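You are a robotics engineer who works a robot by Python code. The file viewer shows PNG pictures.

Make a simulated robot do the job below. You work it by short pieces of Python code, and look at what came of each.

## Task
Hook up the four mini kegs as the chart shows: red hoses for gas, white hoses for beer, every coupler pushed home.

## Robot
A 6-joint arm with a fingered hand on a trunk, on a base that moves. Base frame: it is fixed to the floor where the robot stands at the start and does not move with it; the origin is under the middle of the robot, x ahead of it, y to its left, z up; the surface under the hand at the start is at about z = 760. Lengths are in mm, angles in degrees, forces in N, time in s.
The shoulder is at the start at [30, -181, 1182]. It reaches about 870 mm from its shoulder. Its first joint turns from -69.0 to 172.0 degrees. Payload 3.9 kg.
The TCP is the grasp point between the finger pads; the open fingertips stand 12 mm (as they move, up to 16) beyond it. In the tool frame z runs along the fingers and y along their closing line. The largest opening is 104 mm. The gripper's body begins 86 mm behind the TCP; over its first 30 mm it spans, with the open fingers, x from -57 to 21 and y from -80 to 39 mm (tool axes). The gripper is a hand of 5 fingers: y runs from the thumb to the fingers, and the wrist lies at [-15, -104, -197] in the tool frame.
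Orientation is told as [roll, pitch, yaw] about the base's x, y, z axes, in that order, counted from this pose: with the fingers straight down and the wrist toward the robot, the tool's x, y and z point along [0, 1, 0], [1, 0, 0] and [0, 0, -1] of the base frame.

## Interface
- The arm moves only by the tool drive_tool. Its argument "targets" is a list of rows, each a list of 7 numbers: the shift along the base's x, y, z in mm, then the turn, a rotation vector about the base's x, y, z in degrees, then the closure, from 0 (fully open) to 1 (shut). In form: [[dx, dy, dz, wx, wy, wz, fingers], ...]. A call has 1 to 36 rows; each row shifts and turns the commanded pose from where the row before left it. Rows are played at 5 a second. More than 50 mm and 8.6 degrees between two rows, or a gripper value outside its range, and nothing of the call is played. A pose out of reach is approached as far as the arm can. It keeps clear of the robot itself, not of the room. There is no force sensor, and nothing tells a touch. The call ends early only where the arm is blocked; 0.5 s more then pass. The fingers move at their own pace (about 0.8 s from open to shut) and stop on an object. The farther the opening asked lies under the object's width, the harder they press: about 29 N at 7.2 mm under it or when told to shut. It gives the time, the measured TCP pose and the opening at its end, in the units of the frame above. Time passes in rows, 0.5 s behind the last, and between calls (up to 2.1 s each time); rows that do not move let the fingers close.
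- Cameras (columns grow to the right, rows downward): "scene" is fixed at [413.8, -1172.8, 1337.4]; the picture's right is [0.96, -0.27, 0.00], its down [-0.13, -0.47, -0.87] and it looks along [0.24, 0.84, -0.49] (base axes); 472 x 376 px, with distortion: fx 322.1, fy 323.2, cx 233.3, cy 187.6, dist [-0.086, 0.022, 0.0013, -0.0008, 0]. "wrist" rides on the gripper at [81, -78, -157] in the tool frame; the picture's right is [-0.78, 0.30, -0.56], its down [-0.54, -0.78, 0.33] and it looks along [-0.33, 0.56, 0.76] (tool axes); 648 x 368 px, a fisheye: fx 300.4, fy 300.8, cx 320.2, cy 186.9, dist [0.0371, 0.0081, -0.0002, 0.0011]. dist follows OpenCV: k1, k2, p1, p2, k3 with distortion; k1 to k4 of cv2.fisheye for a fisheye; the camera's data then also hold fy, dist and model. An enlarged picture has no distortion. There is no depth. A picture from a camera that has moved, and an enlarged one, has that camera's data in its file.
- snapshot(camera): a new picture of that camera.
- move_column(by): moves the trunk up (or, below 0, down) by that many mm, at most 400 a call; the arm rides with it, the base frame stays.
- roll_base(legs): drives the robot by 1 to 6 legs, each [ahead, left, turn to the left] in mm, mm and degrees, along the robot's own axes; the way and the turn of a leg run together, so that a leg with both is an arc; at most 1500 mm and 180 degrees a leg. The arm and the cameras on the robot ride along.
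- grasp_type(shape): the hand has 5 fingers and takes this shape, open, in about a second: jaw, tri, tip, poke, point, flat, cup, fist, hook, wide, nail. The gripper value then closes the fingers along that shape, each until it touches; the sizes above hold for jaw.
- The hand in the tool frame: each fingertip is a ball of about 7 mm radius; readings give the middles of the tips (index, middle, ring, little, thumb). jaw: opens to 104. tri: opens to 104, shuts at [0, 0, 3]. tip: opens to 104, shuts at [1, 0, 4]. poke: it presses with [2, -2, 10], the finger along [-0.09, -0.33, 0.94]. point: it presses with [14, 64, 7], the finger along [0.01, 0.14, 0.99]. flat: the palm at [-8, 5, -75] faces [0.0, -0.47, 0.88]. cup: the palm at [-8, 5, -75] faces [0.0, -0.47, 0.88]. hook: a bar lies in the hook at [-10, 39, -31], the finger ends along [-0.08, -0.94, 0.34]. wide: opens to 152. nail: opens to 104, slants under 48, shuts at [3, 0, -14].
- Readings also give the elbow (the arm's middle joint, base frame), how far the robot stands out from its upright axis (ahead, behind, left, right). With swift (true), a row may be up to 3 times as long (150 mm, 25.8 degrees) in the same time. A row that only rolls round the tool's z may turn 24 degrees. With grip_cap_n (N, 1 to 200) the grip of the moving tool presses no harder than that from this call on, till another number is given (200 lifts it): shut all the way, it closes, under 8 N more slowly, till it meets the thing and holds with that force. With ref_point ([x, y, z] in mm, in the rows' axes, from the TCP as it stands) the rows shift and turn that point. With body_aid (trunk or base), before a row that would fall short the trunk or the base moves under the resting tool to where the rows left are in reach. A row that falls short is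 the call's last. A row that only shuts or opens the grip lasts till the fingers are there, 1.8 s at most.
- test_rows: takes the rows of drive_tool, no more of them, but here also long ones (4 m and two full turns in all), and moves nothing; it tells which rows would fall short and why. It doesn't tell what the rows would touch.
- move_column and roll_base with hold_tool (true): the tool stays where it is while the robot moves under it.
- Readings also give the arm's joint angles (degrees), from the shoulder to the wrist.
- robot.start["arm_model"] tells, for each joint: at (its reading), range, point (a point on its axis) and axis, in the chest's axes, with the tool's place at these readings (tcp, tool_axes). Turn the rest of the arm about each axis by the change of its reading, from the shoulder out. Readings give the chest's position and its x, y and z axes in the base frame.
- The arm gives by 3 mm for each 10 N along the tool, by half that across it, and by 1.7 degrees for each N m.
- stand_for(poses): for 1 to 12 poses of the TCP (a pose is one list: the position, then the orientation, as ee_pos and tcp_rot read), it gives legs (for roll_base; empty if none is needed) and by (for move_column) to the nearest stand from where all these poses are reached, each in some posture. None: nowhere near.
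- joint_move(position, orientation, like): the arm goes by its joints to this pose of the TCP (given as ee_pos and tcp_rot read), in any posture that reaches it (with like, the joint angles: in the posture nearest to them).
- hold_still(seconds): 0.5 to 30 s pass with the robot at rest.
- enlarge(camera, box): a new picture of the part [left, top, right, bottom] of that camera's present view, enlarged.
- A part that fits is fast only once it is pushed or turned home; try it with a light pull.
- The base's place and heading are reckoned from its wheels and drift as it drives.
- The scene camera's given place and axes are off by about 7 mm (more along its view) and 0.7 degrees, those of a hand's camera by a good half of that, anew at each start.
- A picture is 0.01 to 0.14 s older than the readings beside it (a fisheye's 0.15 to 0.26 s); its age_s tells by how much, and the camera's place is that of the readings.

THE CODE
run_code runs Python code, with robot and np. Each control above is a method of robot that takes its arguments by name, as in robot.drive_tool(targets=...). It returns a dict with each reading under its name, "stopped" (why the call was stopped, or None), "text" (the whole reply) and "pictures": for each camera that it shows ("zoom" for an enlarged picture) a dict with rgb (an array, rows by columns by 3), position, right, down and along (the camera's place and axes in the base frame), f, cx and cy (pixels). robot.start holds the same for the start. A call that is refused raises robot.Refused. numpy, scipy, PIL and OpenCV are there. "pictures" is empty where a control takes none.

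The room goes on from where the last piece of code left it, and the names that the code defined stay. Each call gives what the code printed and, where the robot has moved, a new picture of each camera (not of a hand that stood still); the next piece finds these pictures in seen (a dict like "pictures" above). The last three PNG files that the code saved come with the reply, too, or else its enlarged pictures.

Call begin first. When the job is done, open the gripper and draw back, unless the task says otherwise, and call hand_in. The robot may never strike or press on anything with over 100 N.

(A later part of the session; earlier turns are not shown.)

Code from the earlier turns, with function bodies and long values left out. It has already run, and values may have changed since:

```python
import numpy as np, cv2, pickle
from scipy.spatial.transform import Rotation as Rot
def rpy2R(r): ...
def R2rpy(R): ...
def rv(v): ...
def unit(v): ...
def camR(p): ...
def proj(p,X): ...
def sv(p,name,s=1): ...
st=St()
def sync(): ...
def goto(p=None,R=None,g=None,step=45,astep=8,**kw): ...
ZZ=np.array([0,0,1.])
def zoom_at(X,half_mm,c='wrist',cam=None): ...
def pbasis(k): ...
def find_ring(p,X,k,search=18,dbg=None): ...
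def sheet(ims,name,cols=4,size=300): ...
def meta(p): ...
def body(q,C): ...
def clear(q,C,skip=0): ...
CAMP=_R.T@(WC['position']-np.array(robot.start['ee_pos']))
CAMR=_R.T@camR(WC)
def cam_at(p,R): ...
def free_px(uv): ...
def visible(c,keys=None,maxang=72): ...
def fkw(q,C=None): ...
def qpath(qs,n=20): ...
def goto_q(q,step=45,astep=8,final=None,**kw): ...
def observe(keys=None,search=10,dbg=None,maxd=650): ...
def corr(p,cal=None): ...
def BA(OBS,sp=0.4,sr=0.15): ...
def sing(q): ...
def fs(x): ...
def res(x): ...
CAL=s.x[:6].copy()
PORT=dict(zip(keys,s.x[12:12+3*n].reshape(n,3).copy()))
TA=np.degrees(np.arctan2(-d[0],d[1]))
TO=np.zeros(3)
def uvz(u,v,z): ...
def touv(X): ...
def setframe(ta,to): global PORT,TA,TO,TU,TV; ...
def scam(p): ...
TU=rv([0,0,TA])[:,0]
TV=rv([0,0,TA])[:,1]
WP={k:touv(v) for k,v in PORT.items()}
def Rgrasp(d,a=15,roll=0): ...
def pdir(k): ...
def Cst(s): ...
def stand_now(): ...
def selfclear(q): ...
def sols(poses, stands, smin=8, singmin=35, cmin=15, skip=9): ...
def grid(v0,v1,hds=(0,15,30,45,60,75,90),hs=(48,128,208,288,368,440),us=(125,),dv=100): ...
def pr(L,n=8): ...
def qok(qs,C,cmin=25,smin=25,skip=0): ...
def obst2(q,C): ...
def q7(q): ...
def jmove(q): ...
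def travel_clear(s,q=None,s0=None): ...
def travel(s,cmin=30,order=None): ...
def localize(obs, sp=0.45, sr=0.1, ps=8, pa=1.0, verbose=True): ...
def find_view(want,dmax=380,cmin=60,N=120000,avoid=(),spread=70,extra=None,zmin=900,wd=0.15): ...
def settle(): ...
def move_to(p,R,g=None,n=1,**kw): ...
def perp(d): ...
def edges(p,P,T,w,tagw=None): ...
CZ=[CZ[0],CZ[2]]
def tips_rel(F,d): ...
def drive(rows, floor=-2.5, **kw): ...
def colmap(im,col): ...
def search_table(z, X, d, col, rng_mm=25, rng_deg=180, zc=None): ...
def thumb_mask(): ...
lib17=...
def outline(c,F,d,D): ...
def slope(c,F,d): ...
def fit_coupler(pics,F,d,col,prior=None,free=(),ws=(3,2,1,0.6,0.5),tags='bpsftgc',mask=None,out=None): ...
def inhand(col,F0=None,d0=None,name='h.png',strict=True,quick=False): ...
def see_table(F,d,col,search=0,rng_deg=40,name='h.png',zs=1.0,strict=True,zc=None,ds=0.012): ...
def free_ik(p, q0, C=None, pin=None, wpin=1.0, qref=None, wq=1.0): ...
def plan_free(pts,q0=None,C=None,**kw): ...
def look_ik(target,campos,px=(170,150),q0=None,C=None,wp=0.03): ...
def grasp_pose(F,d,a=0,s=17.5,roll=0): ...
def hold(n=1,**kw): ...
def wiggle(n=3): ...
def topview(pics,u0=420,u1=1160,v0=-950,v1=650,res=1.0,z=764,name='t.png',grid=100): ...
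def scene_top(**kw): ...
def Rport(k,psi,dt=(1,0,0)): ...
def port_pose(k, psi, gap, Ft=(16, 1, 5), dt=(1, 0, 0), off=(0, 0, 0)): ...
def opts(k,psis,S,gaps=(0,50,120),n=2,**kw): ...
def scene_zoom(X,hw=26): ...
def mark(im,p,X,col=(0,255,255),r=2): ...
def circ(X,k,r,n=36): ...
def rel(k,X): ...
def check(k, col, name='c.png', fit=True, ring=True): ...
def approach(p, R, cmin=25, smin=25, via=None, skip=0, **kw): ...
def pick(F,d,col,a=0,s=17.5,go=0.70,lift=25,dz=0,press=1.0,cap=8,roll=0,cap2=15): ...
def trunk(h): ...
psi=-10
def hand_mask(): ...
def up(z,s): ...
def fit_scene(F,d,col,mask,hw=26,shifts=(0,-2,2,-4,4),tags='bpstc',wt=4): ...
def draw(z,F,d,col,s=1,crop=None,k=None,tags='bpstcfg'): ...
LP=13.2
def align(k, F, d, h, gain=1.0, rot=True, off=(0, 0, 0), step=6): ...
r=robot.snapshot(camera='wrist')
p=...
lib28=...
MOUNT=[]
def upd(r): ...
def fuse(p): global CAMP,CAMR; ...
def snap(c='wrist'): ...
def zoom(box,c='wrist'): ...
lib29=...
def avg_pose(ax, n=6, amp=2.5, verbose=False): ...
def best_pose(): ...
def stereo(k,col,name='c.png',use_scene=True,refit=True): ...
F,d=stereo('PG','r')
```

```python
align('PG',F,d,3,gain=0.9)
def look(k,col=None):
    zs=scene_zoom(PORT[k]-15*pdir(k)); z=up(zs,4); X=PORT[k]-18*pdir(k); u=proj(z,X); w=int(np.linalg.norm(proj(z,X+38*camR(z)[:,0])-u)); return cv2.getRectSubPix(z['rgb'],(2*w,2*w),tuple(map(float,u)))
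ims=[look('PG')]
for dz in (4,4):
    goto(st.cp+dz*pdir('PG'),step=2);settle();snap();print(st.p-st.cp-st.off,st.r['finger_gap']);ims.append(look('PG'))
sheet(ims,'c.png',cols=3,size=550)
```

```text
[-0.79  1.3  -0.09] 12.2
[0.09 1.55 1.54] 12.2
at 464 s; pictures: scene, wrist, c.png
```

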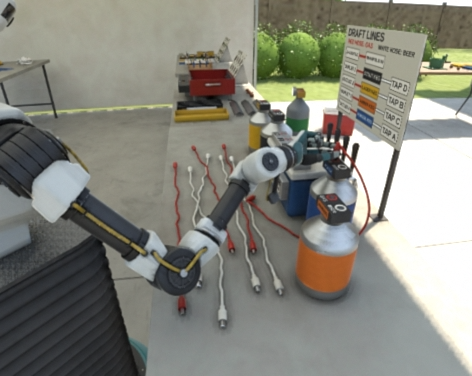

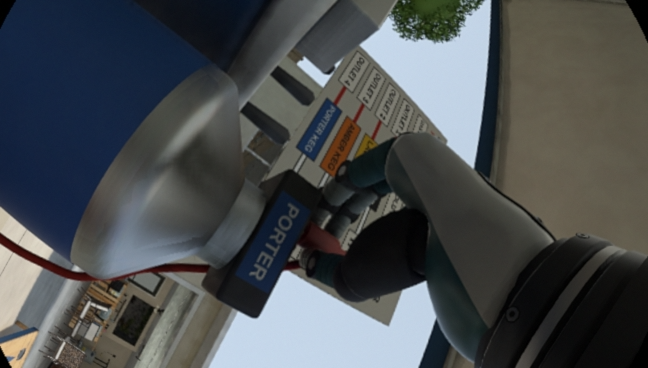

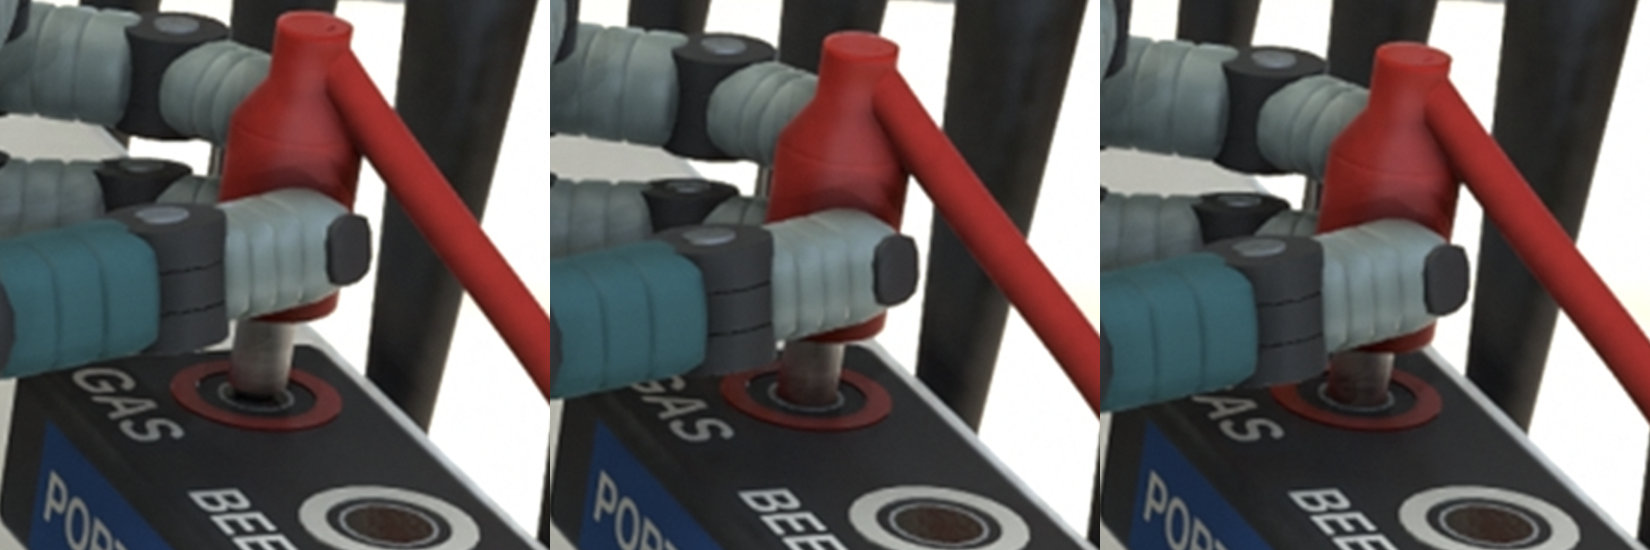

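```python
ims=[]
for dv in (-1.5*TV-0.5*TU,-3*ZZ,-3*ZZ):
    goto(st.cp+dv,step=1.5);settle();snap();print(st.p-st.cp-st.off,st.r['finger_gap']);ims.append(look('PG'))
sheet(ims,'c.png',cols=3,size=550)
```

```text
[-1.13 -0.22  0.84] 13.2
[-0.81  0.52  0.89] 13.3
[-1.6   1.66  3.16] 13.3
at 468 s; pictures: scene, wrist, c.png
```

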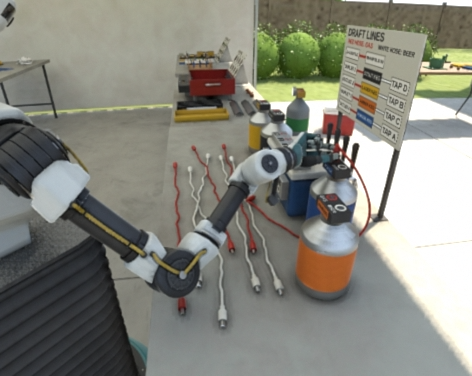

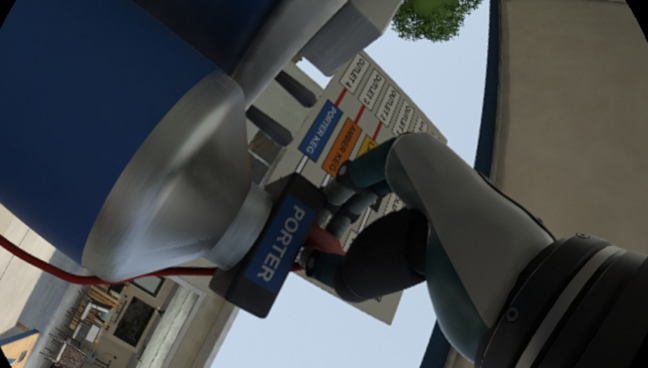

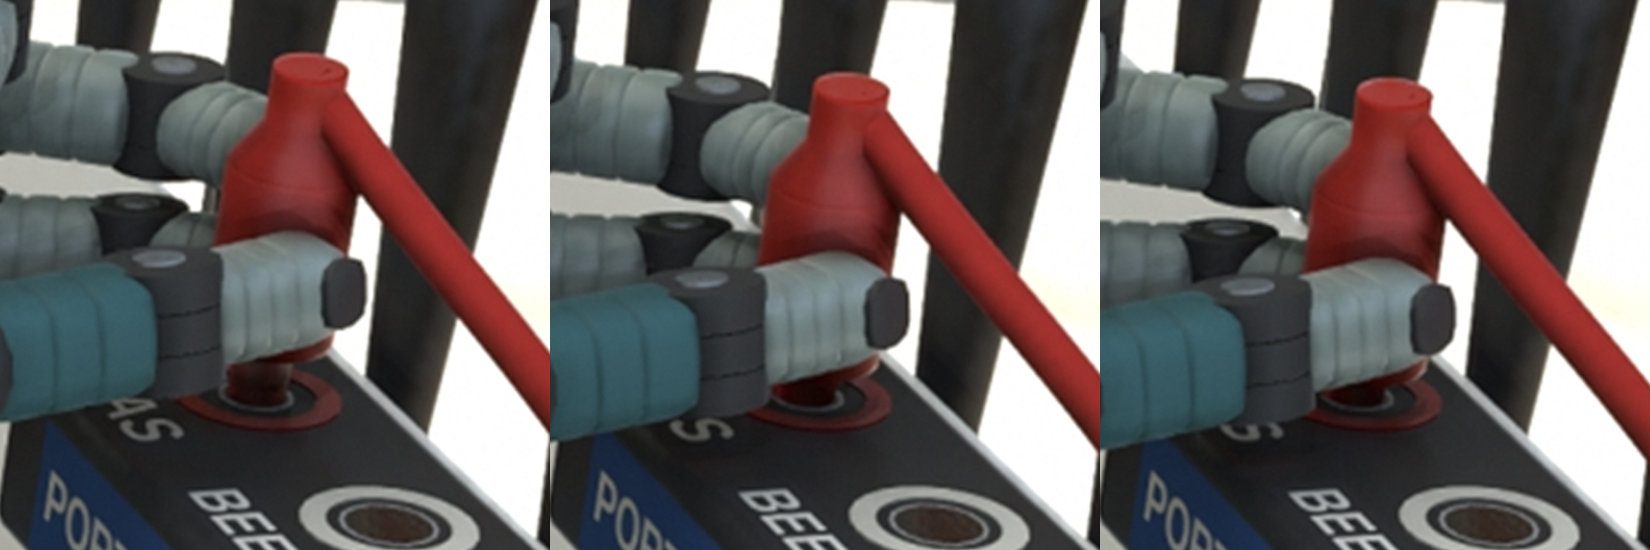

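```python
goto(st.cp+[0,0,2.5]);goto(g=0.72);settle();ims=[look('PG')]
goto(st.cp+[0,0,7.5],step=4);st.g=1.0;hold(1,grip_cap_n=10);hold(4);hold(2,grip_cap_n=25);settle();snap();print(st.p-st.cp-st.off,st.r['finger_gap'],st.r['fingertips']);ims.append(look('PG'))
for dz in (3,3,2,2):
    goto(st.cp-dz*ZZ,step=1.5);settle();snap();print(st.p-st.cp-st.off,st.r['finger_gap']);ims.append(look('PG'))
sheet(ims,'c.png',cols=3,size=550)
```

```text
[-0.73  0.62 -2.02] 10.9 [[7.2, 12.6, 3.9], [-12.7, 11.0, 4.1], [-24.9, -4.1, -65.0], [-36.8, -4.8, -70.0], [-0.9, -12.3, 2.5]]
[-0.83  2.09  1.6 ] 9.5
[-0.71  1.23  1.82] 10.0
[-1.51  1.12  4.21] 9.6
[-1.91  0.67  6.06] 9.6
at 481 s; pictures: scene, wrist, c.png
```

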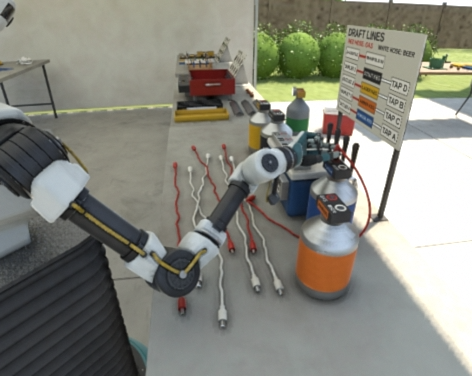

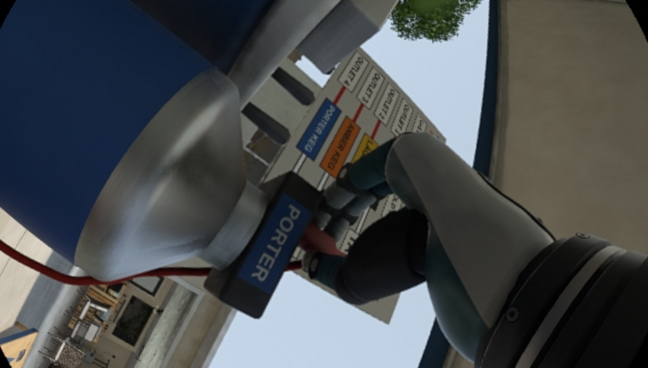

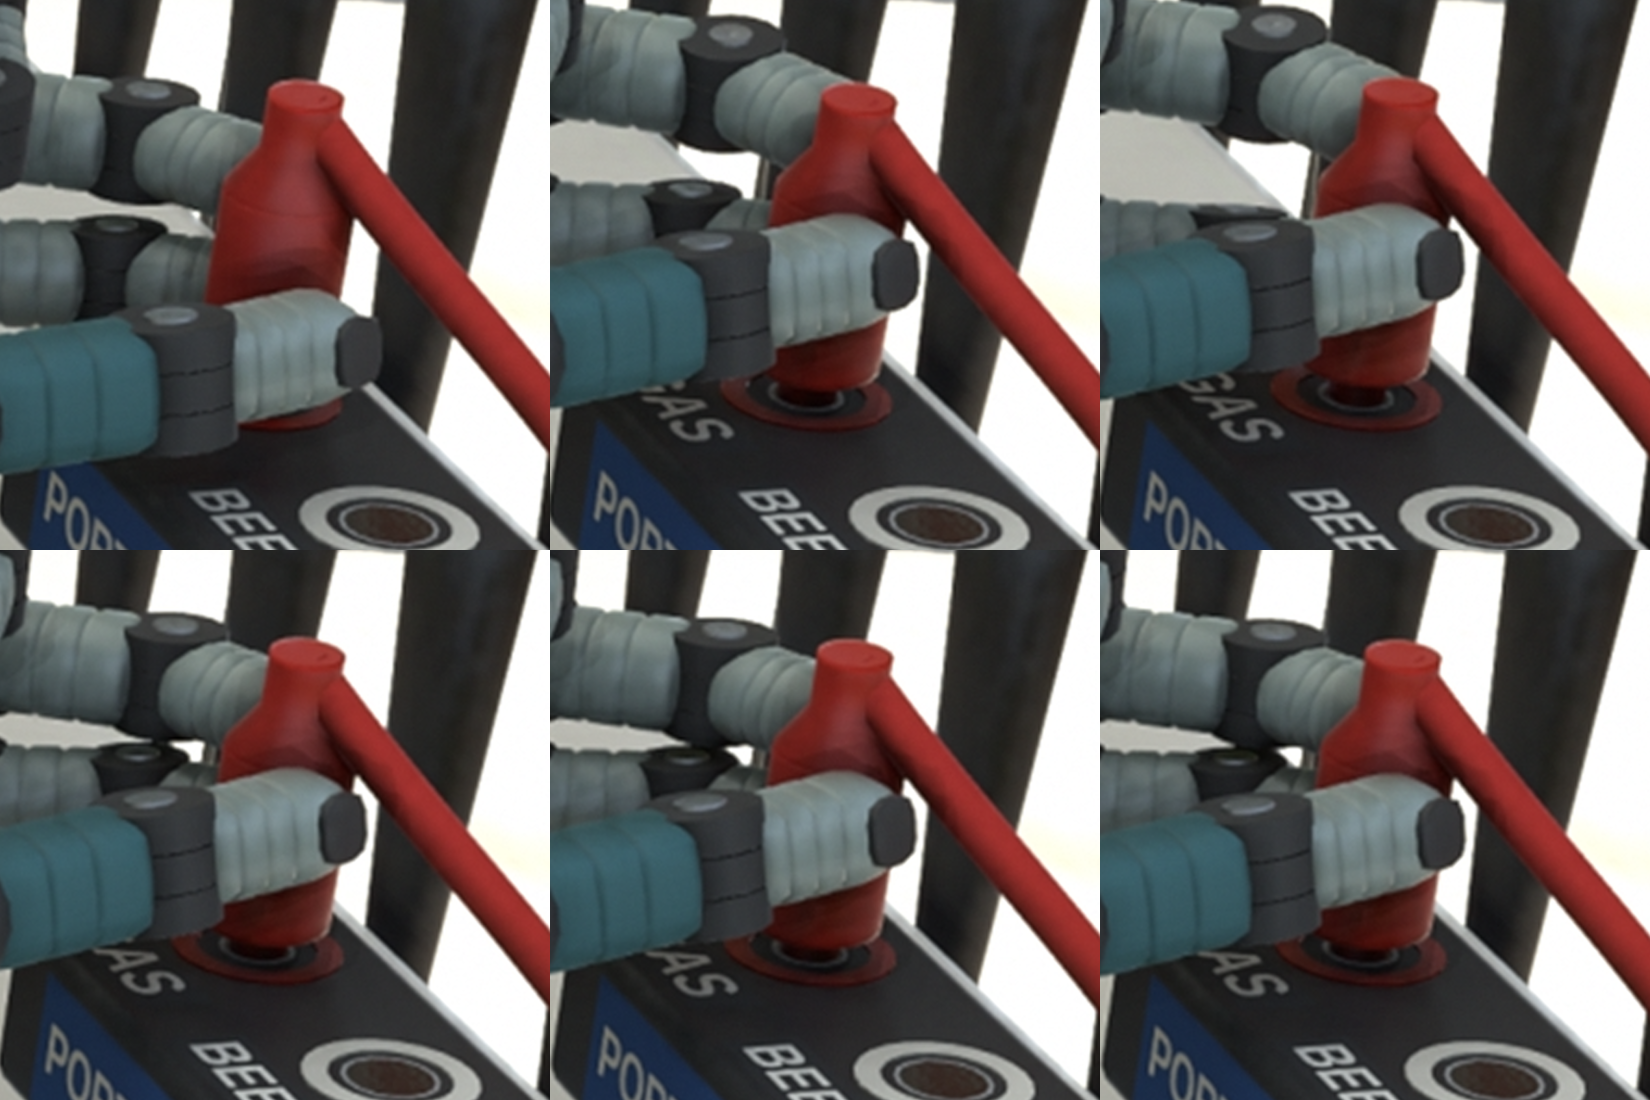

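```python
T=np.array(st.r['fingertips']);print('tips over face',np.array([rel('PG',st.p+st.R@t) for t in T[[0,1,4]]]),st.r['tcp_rot'],R2rpy(rv(st.woff)@st.cR))
sv(zoom([225,150,385,330]),'a.png',1.3)
ims=[]
goto(st.cp+6*ZZ,step=3);hold(2,grip_cap_n=15);settle();snap();print(st.p-st.cp-st.off);ims.append(look('PG'))
for dz in (2,2):
    goto(st.cp+dz*ZZ,step=1.5);settle();snap();print(st.p-st.cp-st.off,st.r['finger_gap']);ims.append(look('PG'))
sheet(ims,'c.png',cols=3,size=550)
```

```text
tips over face [[ -1.04  10.26  14.27]
 [ -2.28   9.5   30.26]
 [ -8.51 -14.32  23.98]] [-92.9, 1.2, 71.2] [-92.71   1.6   71.01]
[0.09 0.69 1.82]
[-0.52  0.27 -0.41] 10.7
[-0.42 -0.47 -1.56] 10.6
at 486 s; pictures: scene, wrist, a.png, c.png
```

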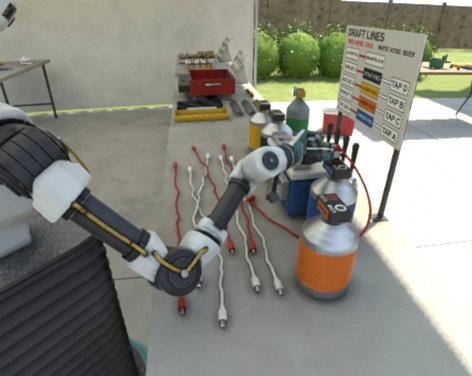

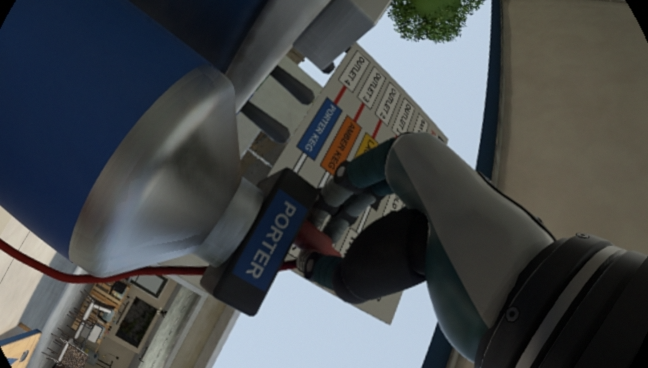

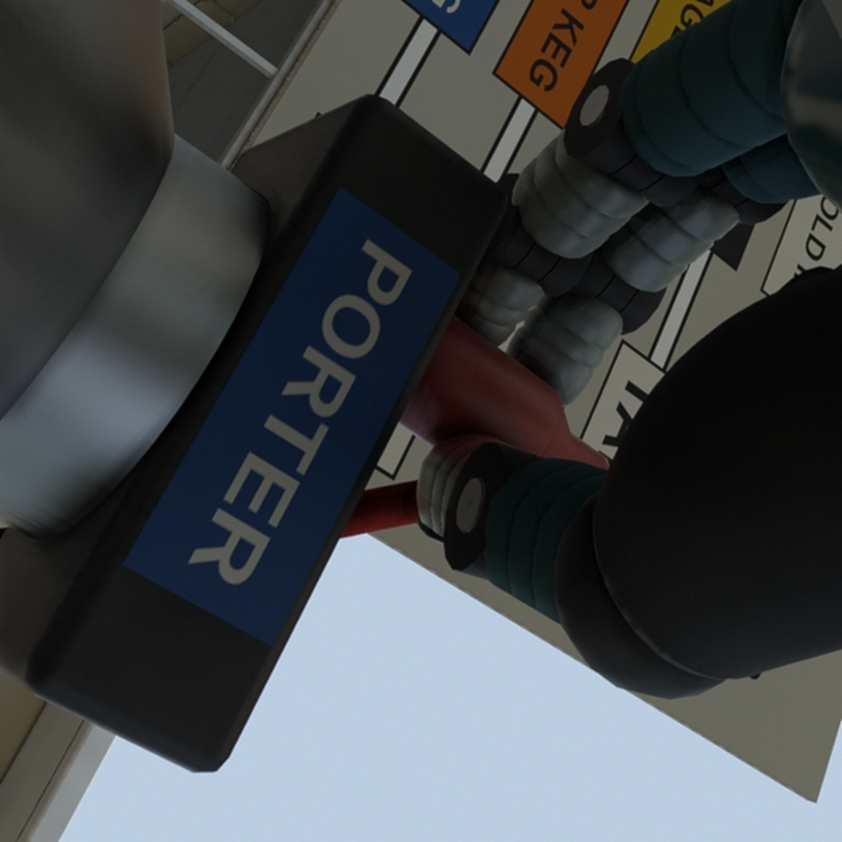

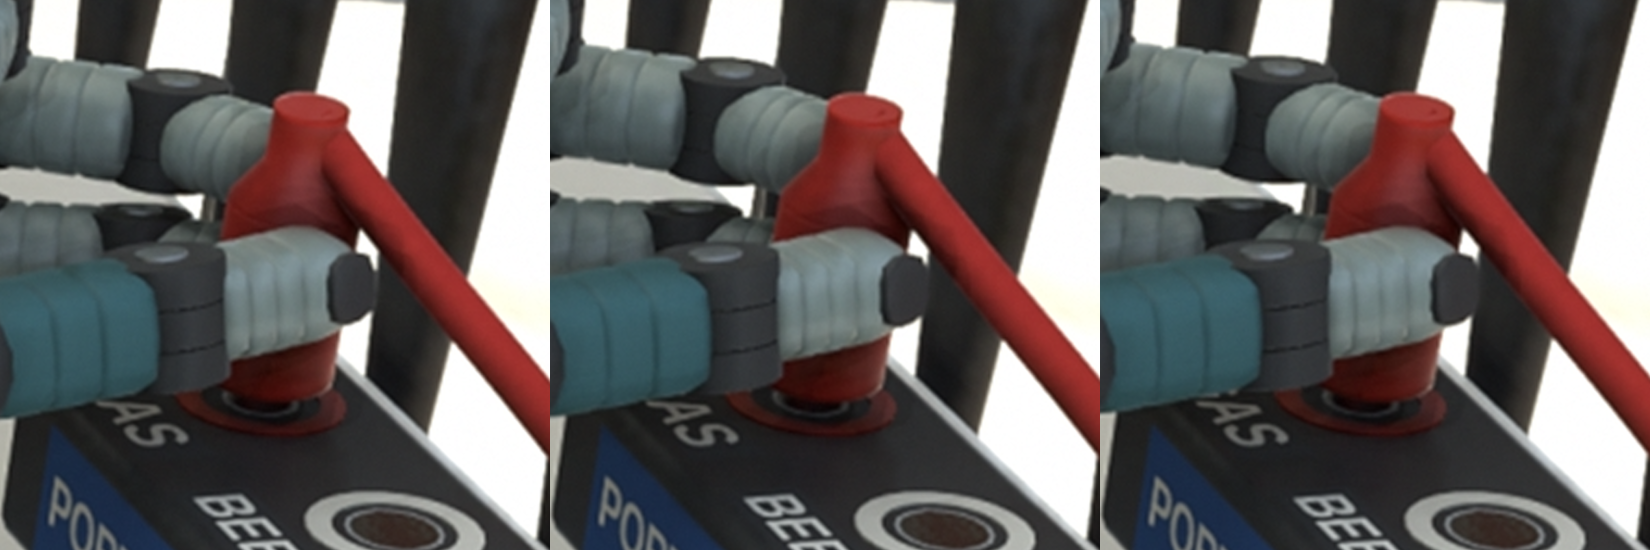

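```python
goto(st.cp-2*ZZ);goto(g=0.68);e=st.cR[:,2]*[1,1,0];goto(st.cp-45*unit(e)+5*ZZ,step=10);settle()
zs=scene_zoom(PORT['PG']+15*ZZ,20);sv(zs,'b.png',2.5)
f=find_ring(zs,PORT['PB'],'PB',search=4);print('PB ring',rel('PB',f['Y']))
def seat(k,col,z=None,gap0=3,name='c.png',free_xy=0.5,P=None):
    P=PORT[k] if P is None else P
    z=z or scene_zoom(P-15*pdir(k),20); d=pdir(k); best=None; e1,e2=pbasis(k)
    for g0 in (0,2,4,6):
        r=fit_coupler([z],P-g0*d,d,col,ws=(1.5,1,.8,.6),tags='bsfc',prior=lambda F,d1,D:np.array([(F-P)@e1/free_xy,(F-P)@e2/free_xy,d1@e1/0.03,d1@e2/0.03]))
        if best is None or r[3][1]>best[3][1]: best=r
    F,d1,_,qq=best; print(k,'face',(F-P)@np.array([TU,TV,ZZ]).T,'lean',np.degrees(np.cross(d,d1))@np.array([TU,TV,ZZ]).T,qq)
    im=draw(z,F,d1,col,3,42,k,'bsfc')
    if name: sv(im,name)
    return im
_=seat('PG','r',zs,P=PORT['PG']+f['Y']-PORT['PB'])
```

```text
PB ring [ 0.17 -1.69  0.  ]
PG face [0.3  0.26 3.78] lean [1.25 0.82 0.  ] (68, 46, 0.108)
at 490 s; pictures: scene, wrist, b.png, c.png
```

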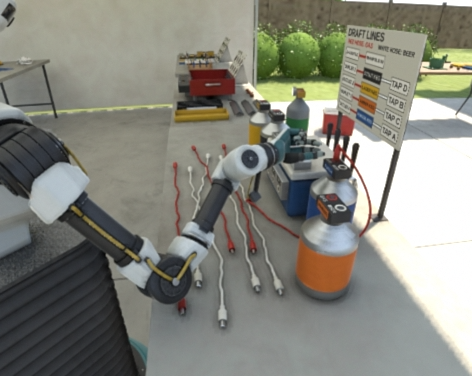

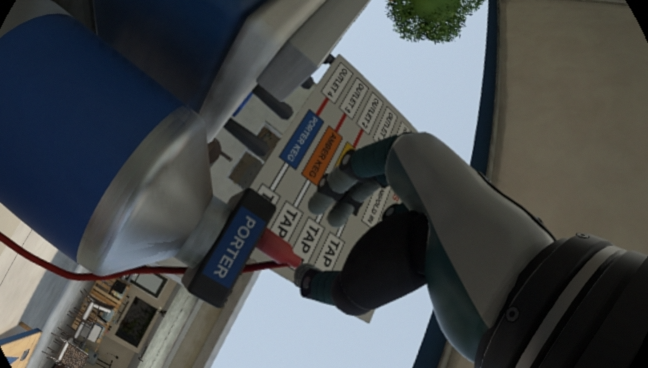

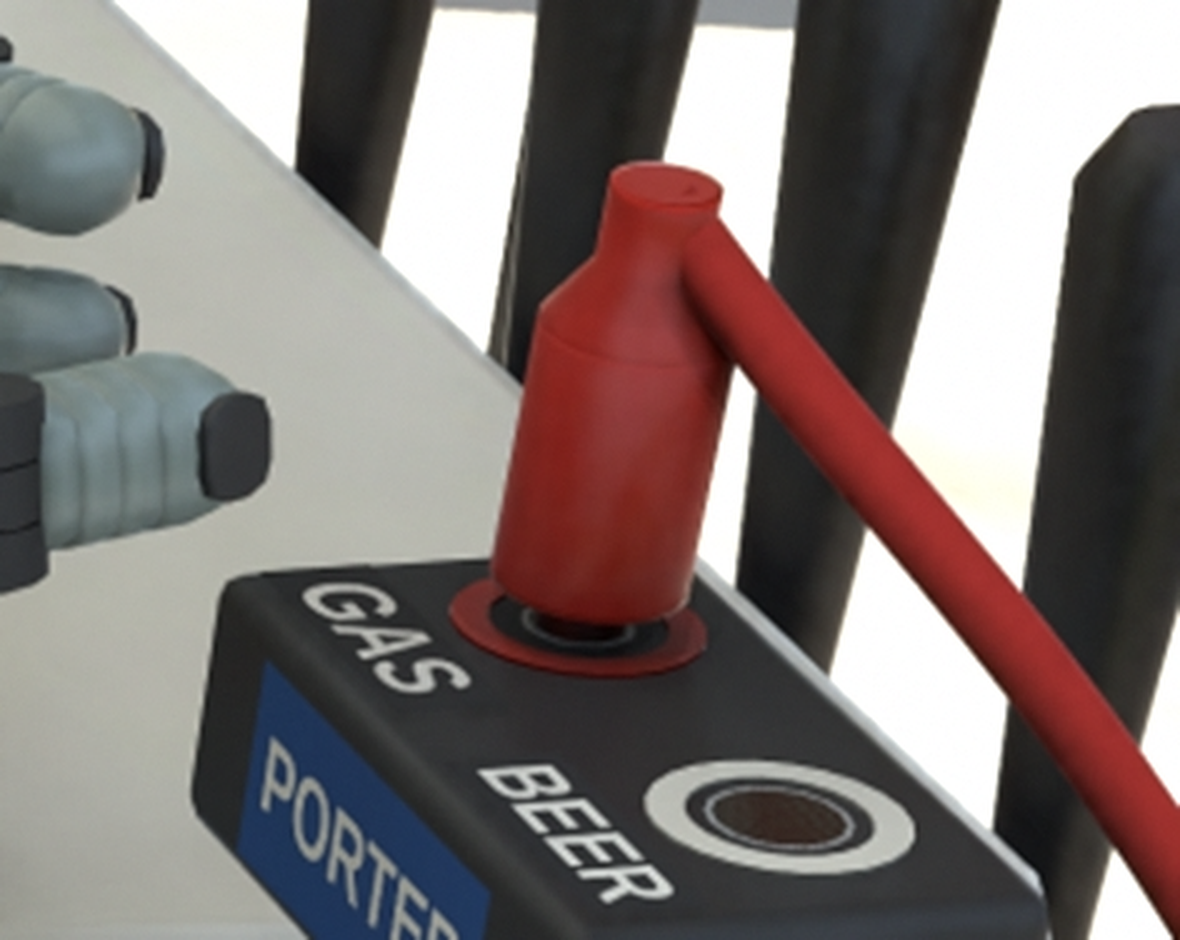

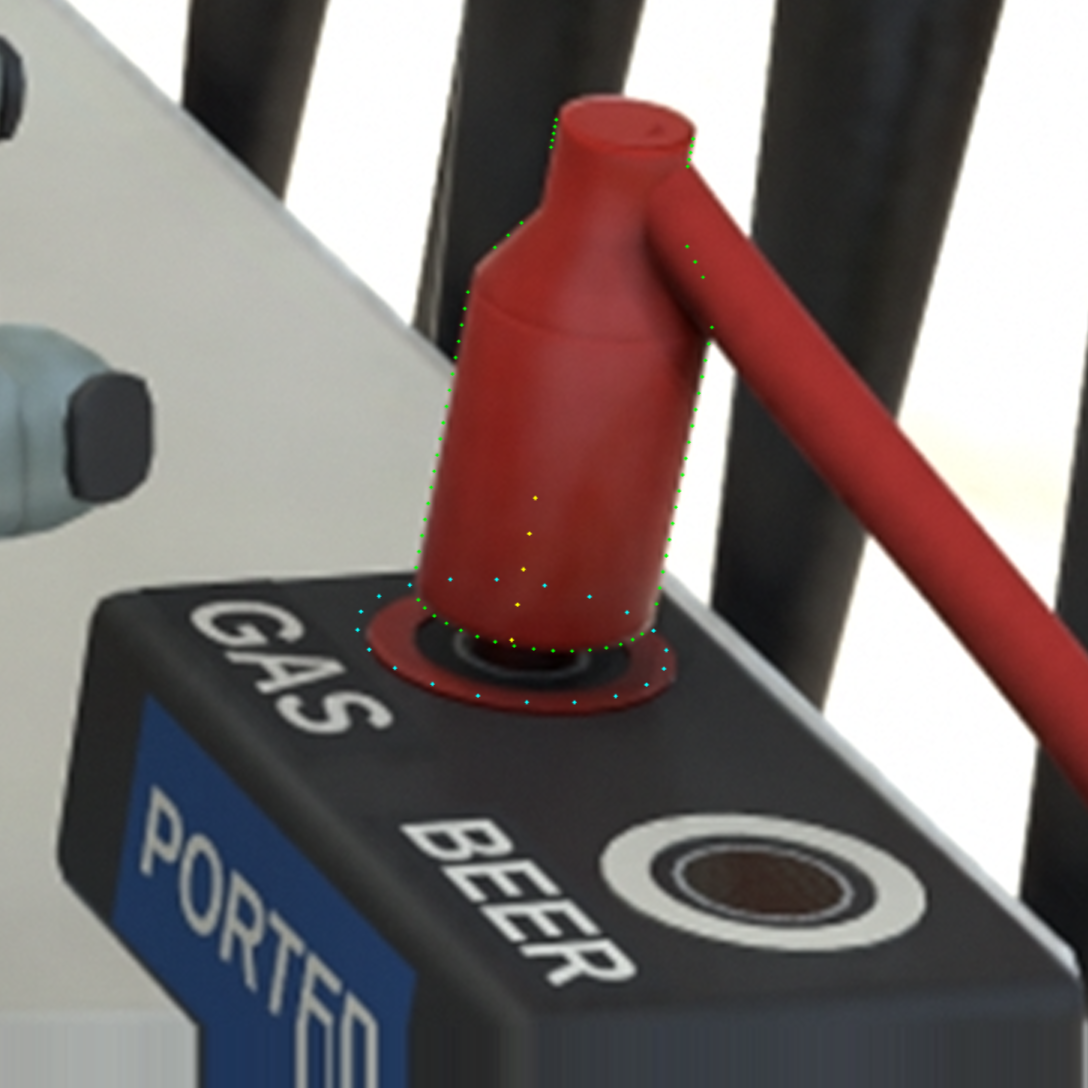

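```python
sh=(f['Y']-PORT['PB'])@np.array([TU,TV,ZZ]).T
for k in('PG','PB'): WP[k]=WP[k]+sh*[1,1,0]
setframe(TA,TO)
Rp=Rport('PG',psi);Ttop=PORT['PG']+0.8*TU-0.6*TV+(3.8+41)*ZZ
pp=Ttop-Rp@np.array([15.8,5.5,2.0])
sync();goto(st.cp+42*ZZ,Rp);st.g=1.0;hold(1,grip_cap_n=15);hold(3);print(st.r['fingertips'])
move_to(pp+8*ZZ,Rp,step=15);avg_pose(ZZ,2);goto(st.cp+(pp+3*ZZ-best_pose()[0]));settle()
def look(k,col=None,up_=18,half=38):
    zs=scene_zoom(PORT[k]-up_*pdir(k)); z=up(zs,4); X=PORT[k]-up_*pdir(k); u=proj(z,X); w=int(np.linalg.norm(proj(z,X+half*camR(z)[:,0])-u)); return cv2.getRectSubPix(z['rgb'],(2*w,2*w),tuple(map(float,u)))
ims=[look('PG',up_=28,half=42)]
for dz in (5,2,2,2,2):
    goto(st.cp-dz*ZZ,step=1.5);settle();snap();print(st.p-st.cp-st.off,st.r['fingertips'][0]);ims.append(look('PG',up_=28,half=42))
sheet(ims,'c.png',cols=3,size=550)
```

```text
[[9.4, 3.8, 3.3], [-8.2, 2.0, 2.6], [-24.8, -5.9, -65.4], [-36.6, -6.0, -70.3], [0.9, -1.0, 2.0]]
[-0.52  0.16  1.46] [9.3, 2.9, 4.5]
[-1.25 -0.25  3.71] [8.1, 4.0, 3.9]
[-0.97 -0.05  5.05] [8.1, 4.0, 3.9]
[-1.97  1.05  6.04] [8.1, 4.0, 3.9]
[-2.35  0.5   7.91] [8.1, 4.0, 3.9]
at 510 s; pictures: scene, wrist, c.png
```

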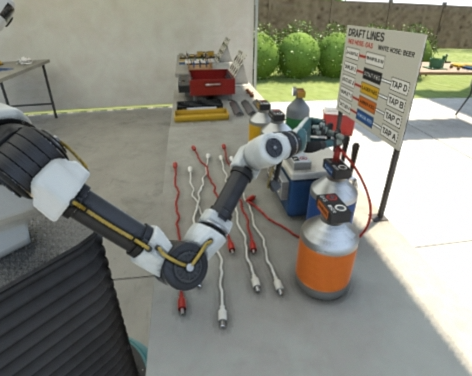

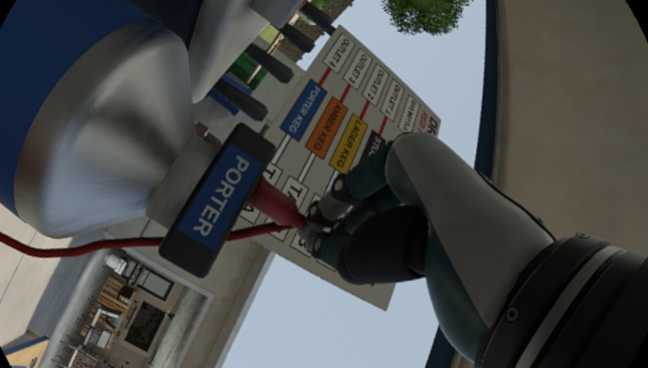

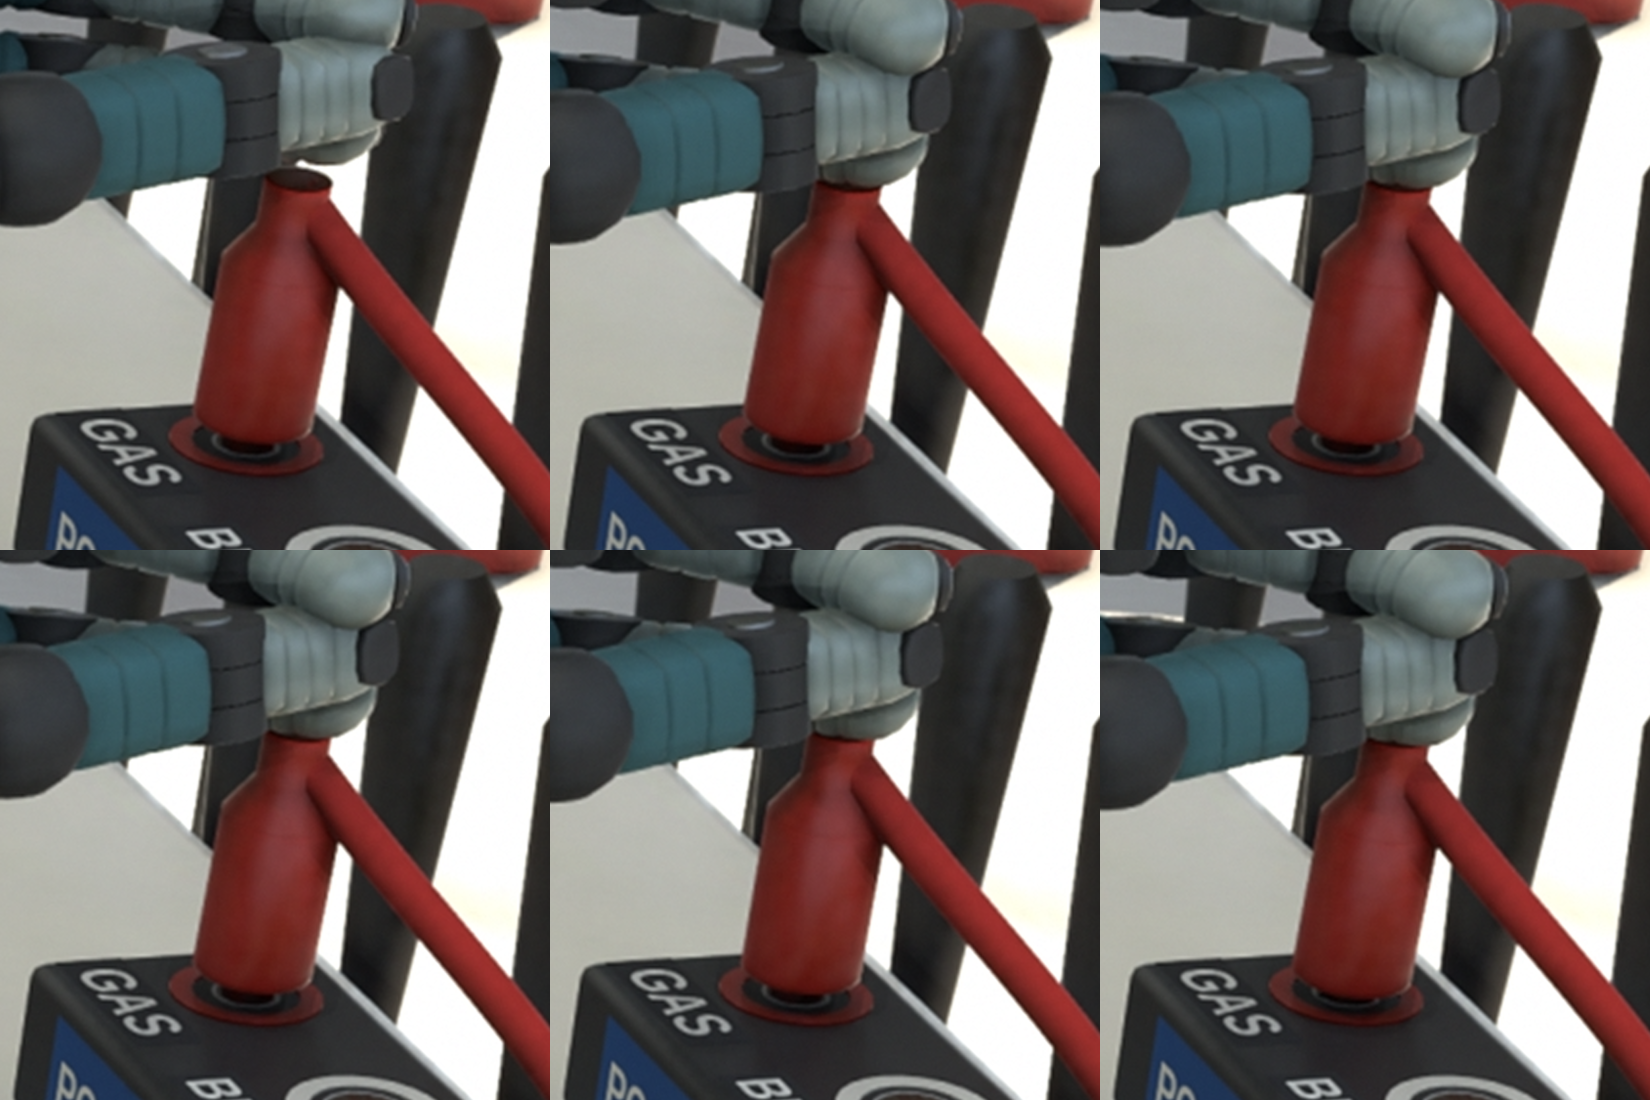

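```python
goto(st.cp+16*ZZ,step=4);settle()
zs=scene_zoom(PORT['PG']+15*ZZ,20)
f=find_ring(zs,PORT['PB'],'PB',search=4);print('PB ring',rel('PB',f['Y']))
_=seat('PG','r',zs,P=PORT['PG']+f['Y']-PORT['PB'])
```

```text
PB ring [ 0.01 -0.01  0.  ]
PG face [0.58 0.07 3.18] lean [1.85 0.96 0.  ] (62, 40, 0.092)
at 514 s; pictures: scene, wrist, c.png
```

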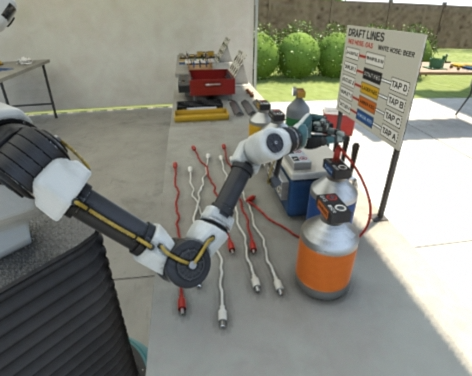

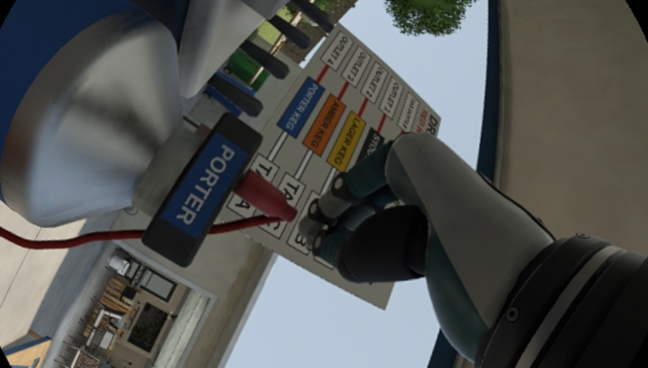

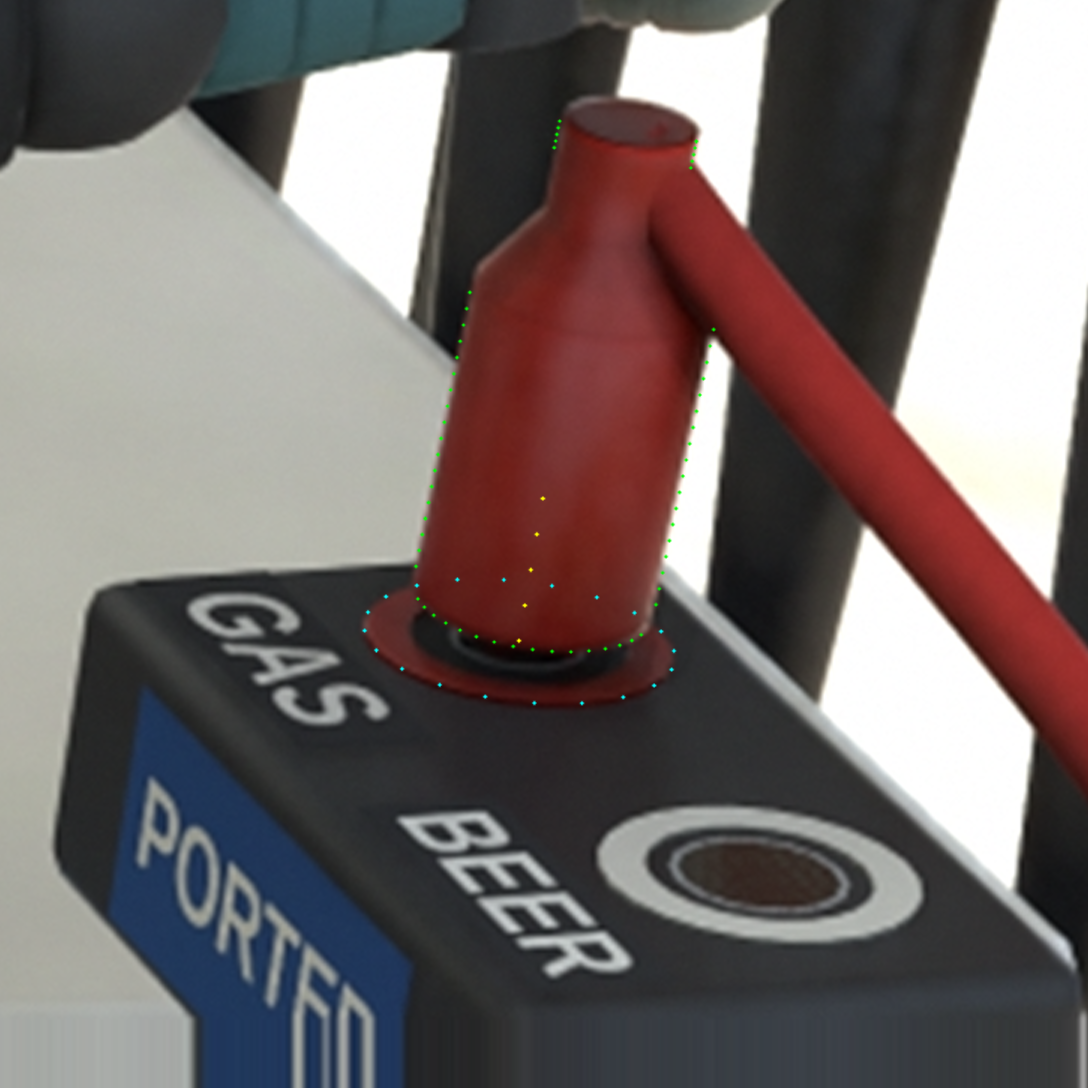

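```python
goto(st.cp-15*ZZ+1.0*TU,step=3);settle();snap();print(st.p-st.cp-st.off,st.r['tcp_rot'])
ims=[look('PG',up_=28,half=42)]
def wobble(k,r,n=8,turns=1,adv=0):
    e1,e2=pbasis(k); t=np.linspace(0,2*np.pi*turns,n*turns+1); P=np.vstack([np.zeros(3),r*(np.cos(t)[:,None]*e1+np.sin(t)[:,None]*e2),np.zeros(3)])
    P=P+np.linspace(0,adv,len(P))[:,None]*pdir(k)
    return drive([list(map(float,np.r_[d,0,0,0,st.g])) for d in np.diff(P,axis=0)])
for r_ in (1.2,2.2):
    wobble('PG',r_,turns=2);settle();snap();print(st.p-st.cp-st.off,st.r['tcp_rot']);ims.append(look('PG',up_=28,half=42))
sheet(ims,'a.png',cols=3,size=550)
goto(st.cp+15*ZZ,step=4);settle()
zs=scene_zoom(PORT['PG']+15*ZZ,20)
f=find_ring(zs,PORT['PB'],'PB',search=4);print('PB ring',rel('PB',f['Y']))
_=seat('PG','r',zs,P=PORT['PG']+f['Y']-PORT['PB'])
```

```text
[-1.91  0.04  4.62] [-90.4, -0.1, 71.3]
[-1.25  1.32  5.36] [-90.5, 0.0, 71.1]
[0.04 0.85 4.09] [-90.3, 0.1, 71.1]
PB ring [ 0.02 -0.02  0.  ]
PG face [ 0.47  0.16 -0.13] lean [-0.04  1.71  0.  ] (68, 45, 0.104)
at 531 s; pictures: scene, wrist, a.png, c.png
```

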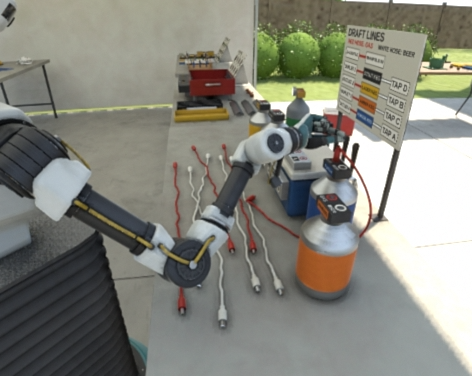

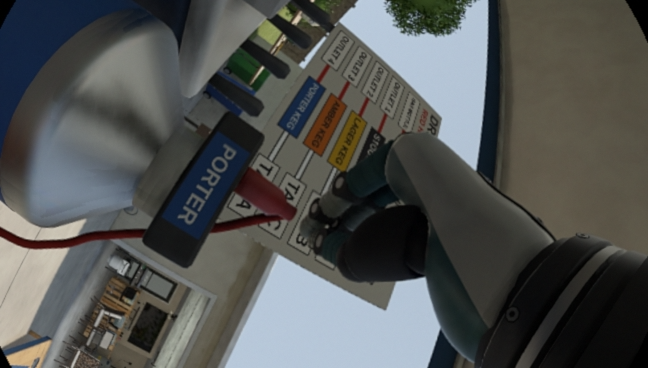

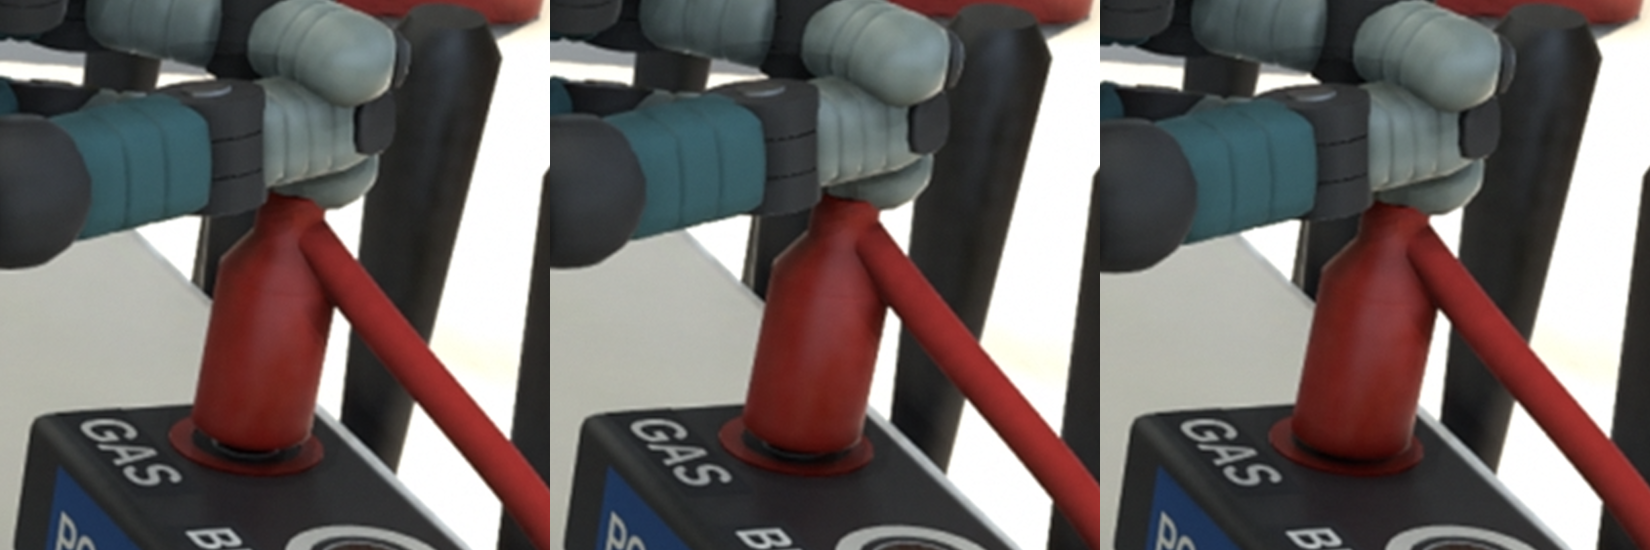

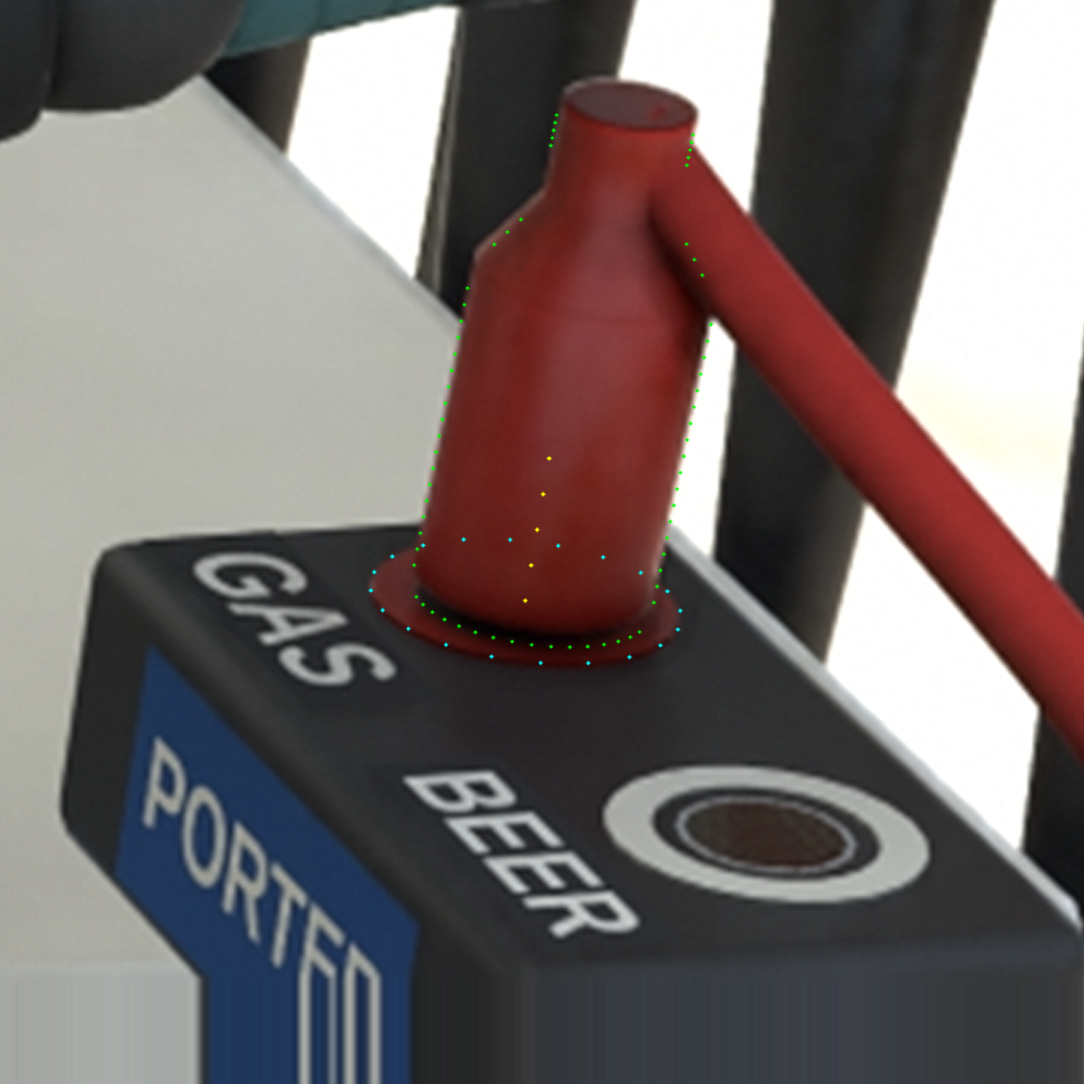

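```python
src=lib17[:lib17.index('def slope')].replace("    return np.array(P),np.array(T),np.array(G)","    if k<-0.08: arc(D['rs']-0.1,-D['Ls'],125,235,9,'e')\n    elif k<0.6: arc(D['rs']-0.1,-D['Ls'],-55,55,9,'e')\n    return np.array(P),np.array(T),np.array(G)");exec(src);open('lib17b.py','w').write(src)
F1,d1,D,qq=fit_coupler([CZ[3]],uvz(785.8,485.3,766.3),TV,'r',free=('Ls',),tags='bsfce',ws=(2,1,1,.6),prior=lambda F,d,D:[d[2]/0.003]) if False else (0,0,0,0)
def seat(k,col,z=None,name='c.png',free_xy=0.4,P=None,tags='bsce',gs=(0,2,4,6)):
    P=PORT[k] if P is None else P
    z=z or scene_zoom(P-15*pdir(k),20); d=pdir(k); best=None; e1,e2=pbasis(k)
    for g0 in gs:
        r=fit_coupler([z],P-g0*d,d,col,ws=(1.5,1,.8,.6),tags=tags,prior=lambda F,d1,D:np.array([(F-P)@e1/free_xy,(F-P)@e2/free_xy,d1@e1/0.015,d1@e2/0.015]))
        if best is None or r[3][1]+r[3][0]>best[3][1]+best[3][0]: best=r
    F,d1,_,qq=best; print(k,'face',(F-P)@np.array([TU,TV,ZZ]).T,'lean',np.degrees(np.cross(d,d1))@np.array([TU,TV,ZZ]).T,qq)
    im=draw(z,F,d1,col,3,42,k,'bsfce')
    if name: sv(im,name)
    return im
ims=[seat('PG','r',zs,name=None)]
for i in range(2):
    goto(st.cp-(17+i)*ZZ,step=3);wobble('PG',2.2,turns=3);settle();snap();print(st.p-st.cp-st.off)
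    goto(st.cp+(17+i)*ZZ,step=4);settle();ims.append(seat('PG','r',name=None))
sheet(ims,'a.png',cols=3,size=620)
```

```text
PG face [ 0.42 -0.02  0.07] lean [0.29 1.51 0.  ] (61, 39, 0.147)
[-0.72  1.15  2.84]
PG face [ 0.24  0.04 -1.65] lean [-0.17  0.47  0.  ] (61, 46, 0.124)
[-0.82  0.86  4.27]
PG face [ 0.22  0.06 -1.72] lean [-0.31  0.22  0.  ] (61, 44, 0.092)
at 552 s; pictures: scene, wrist, a.png
```

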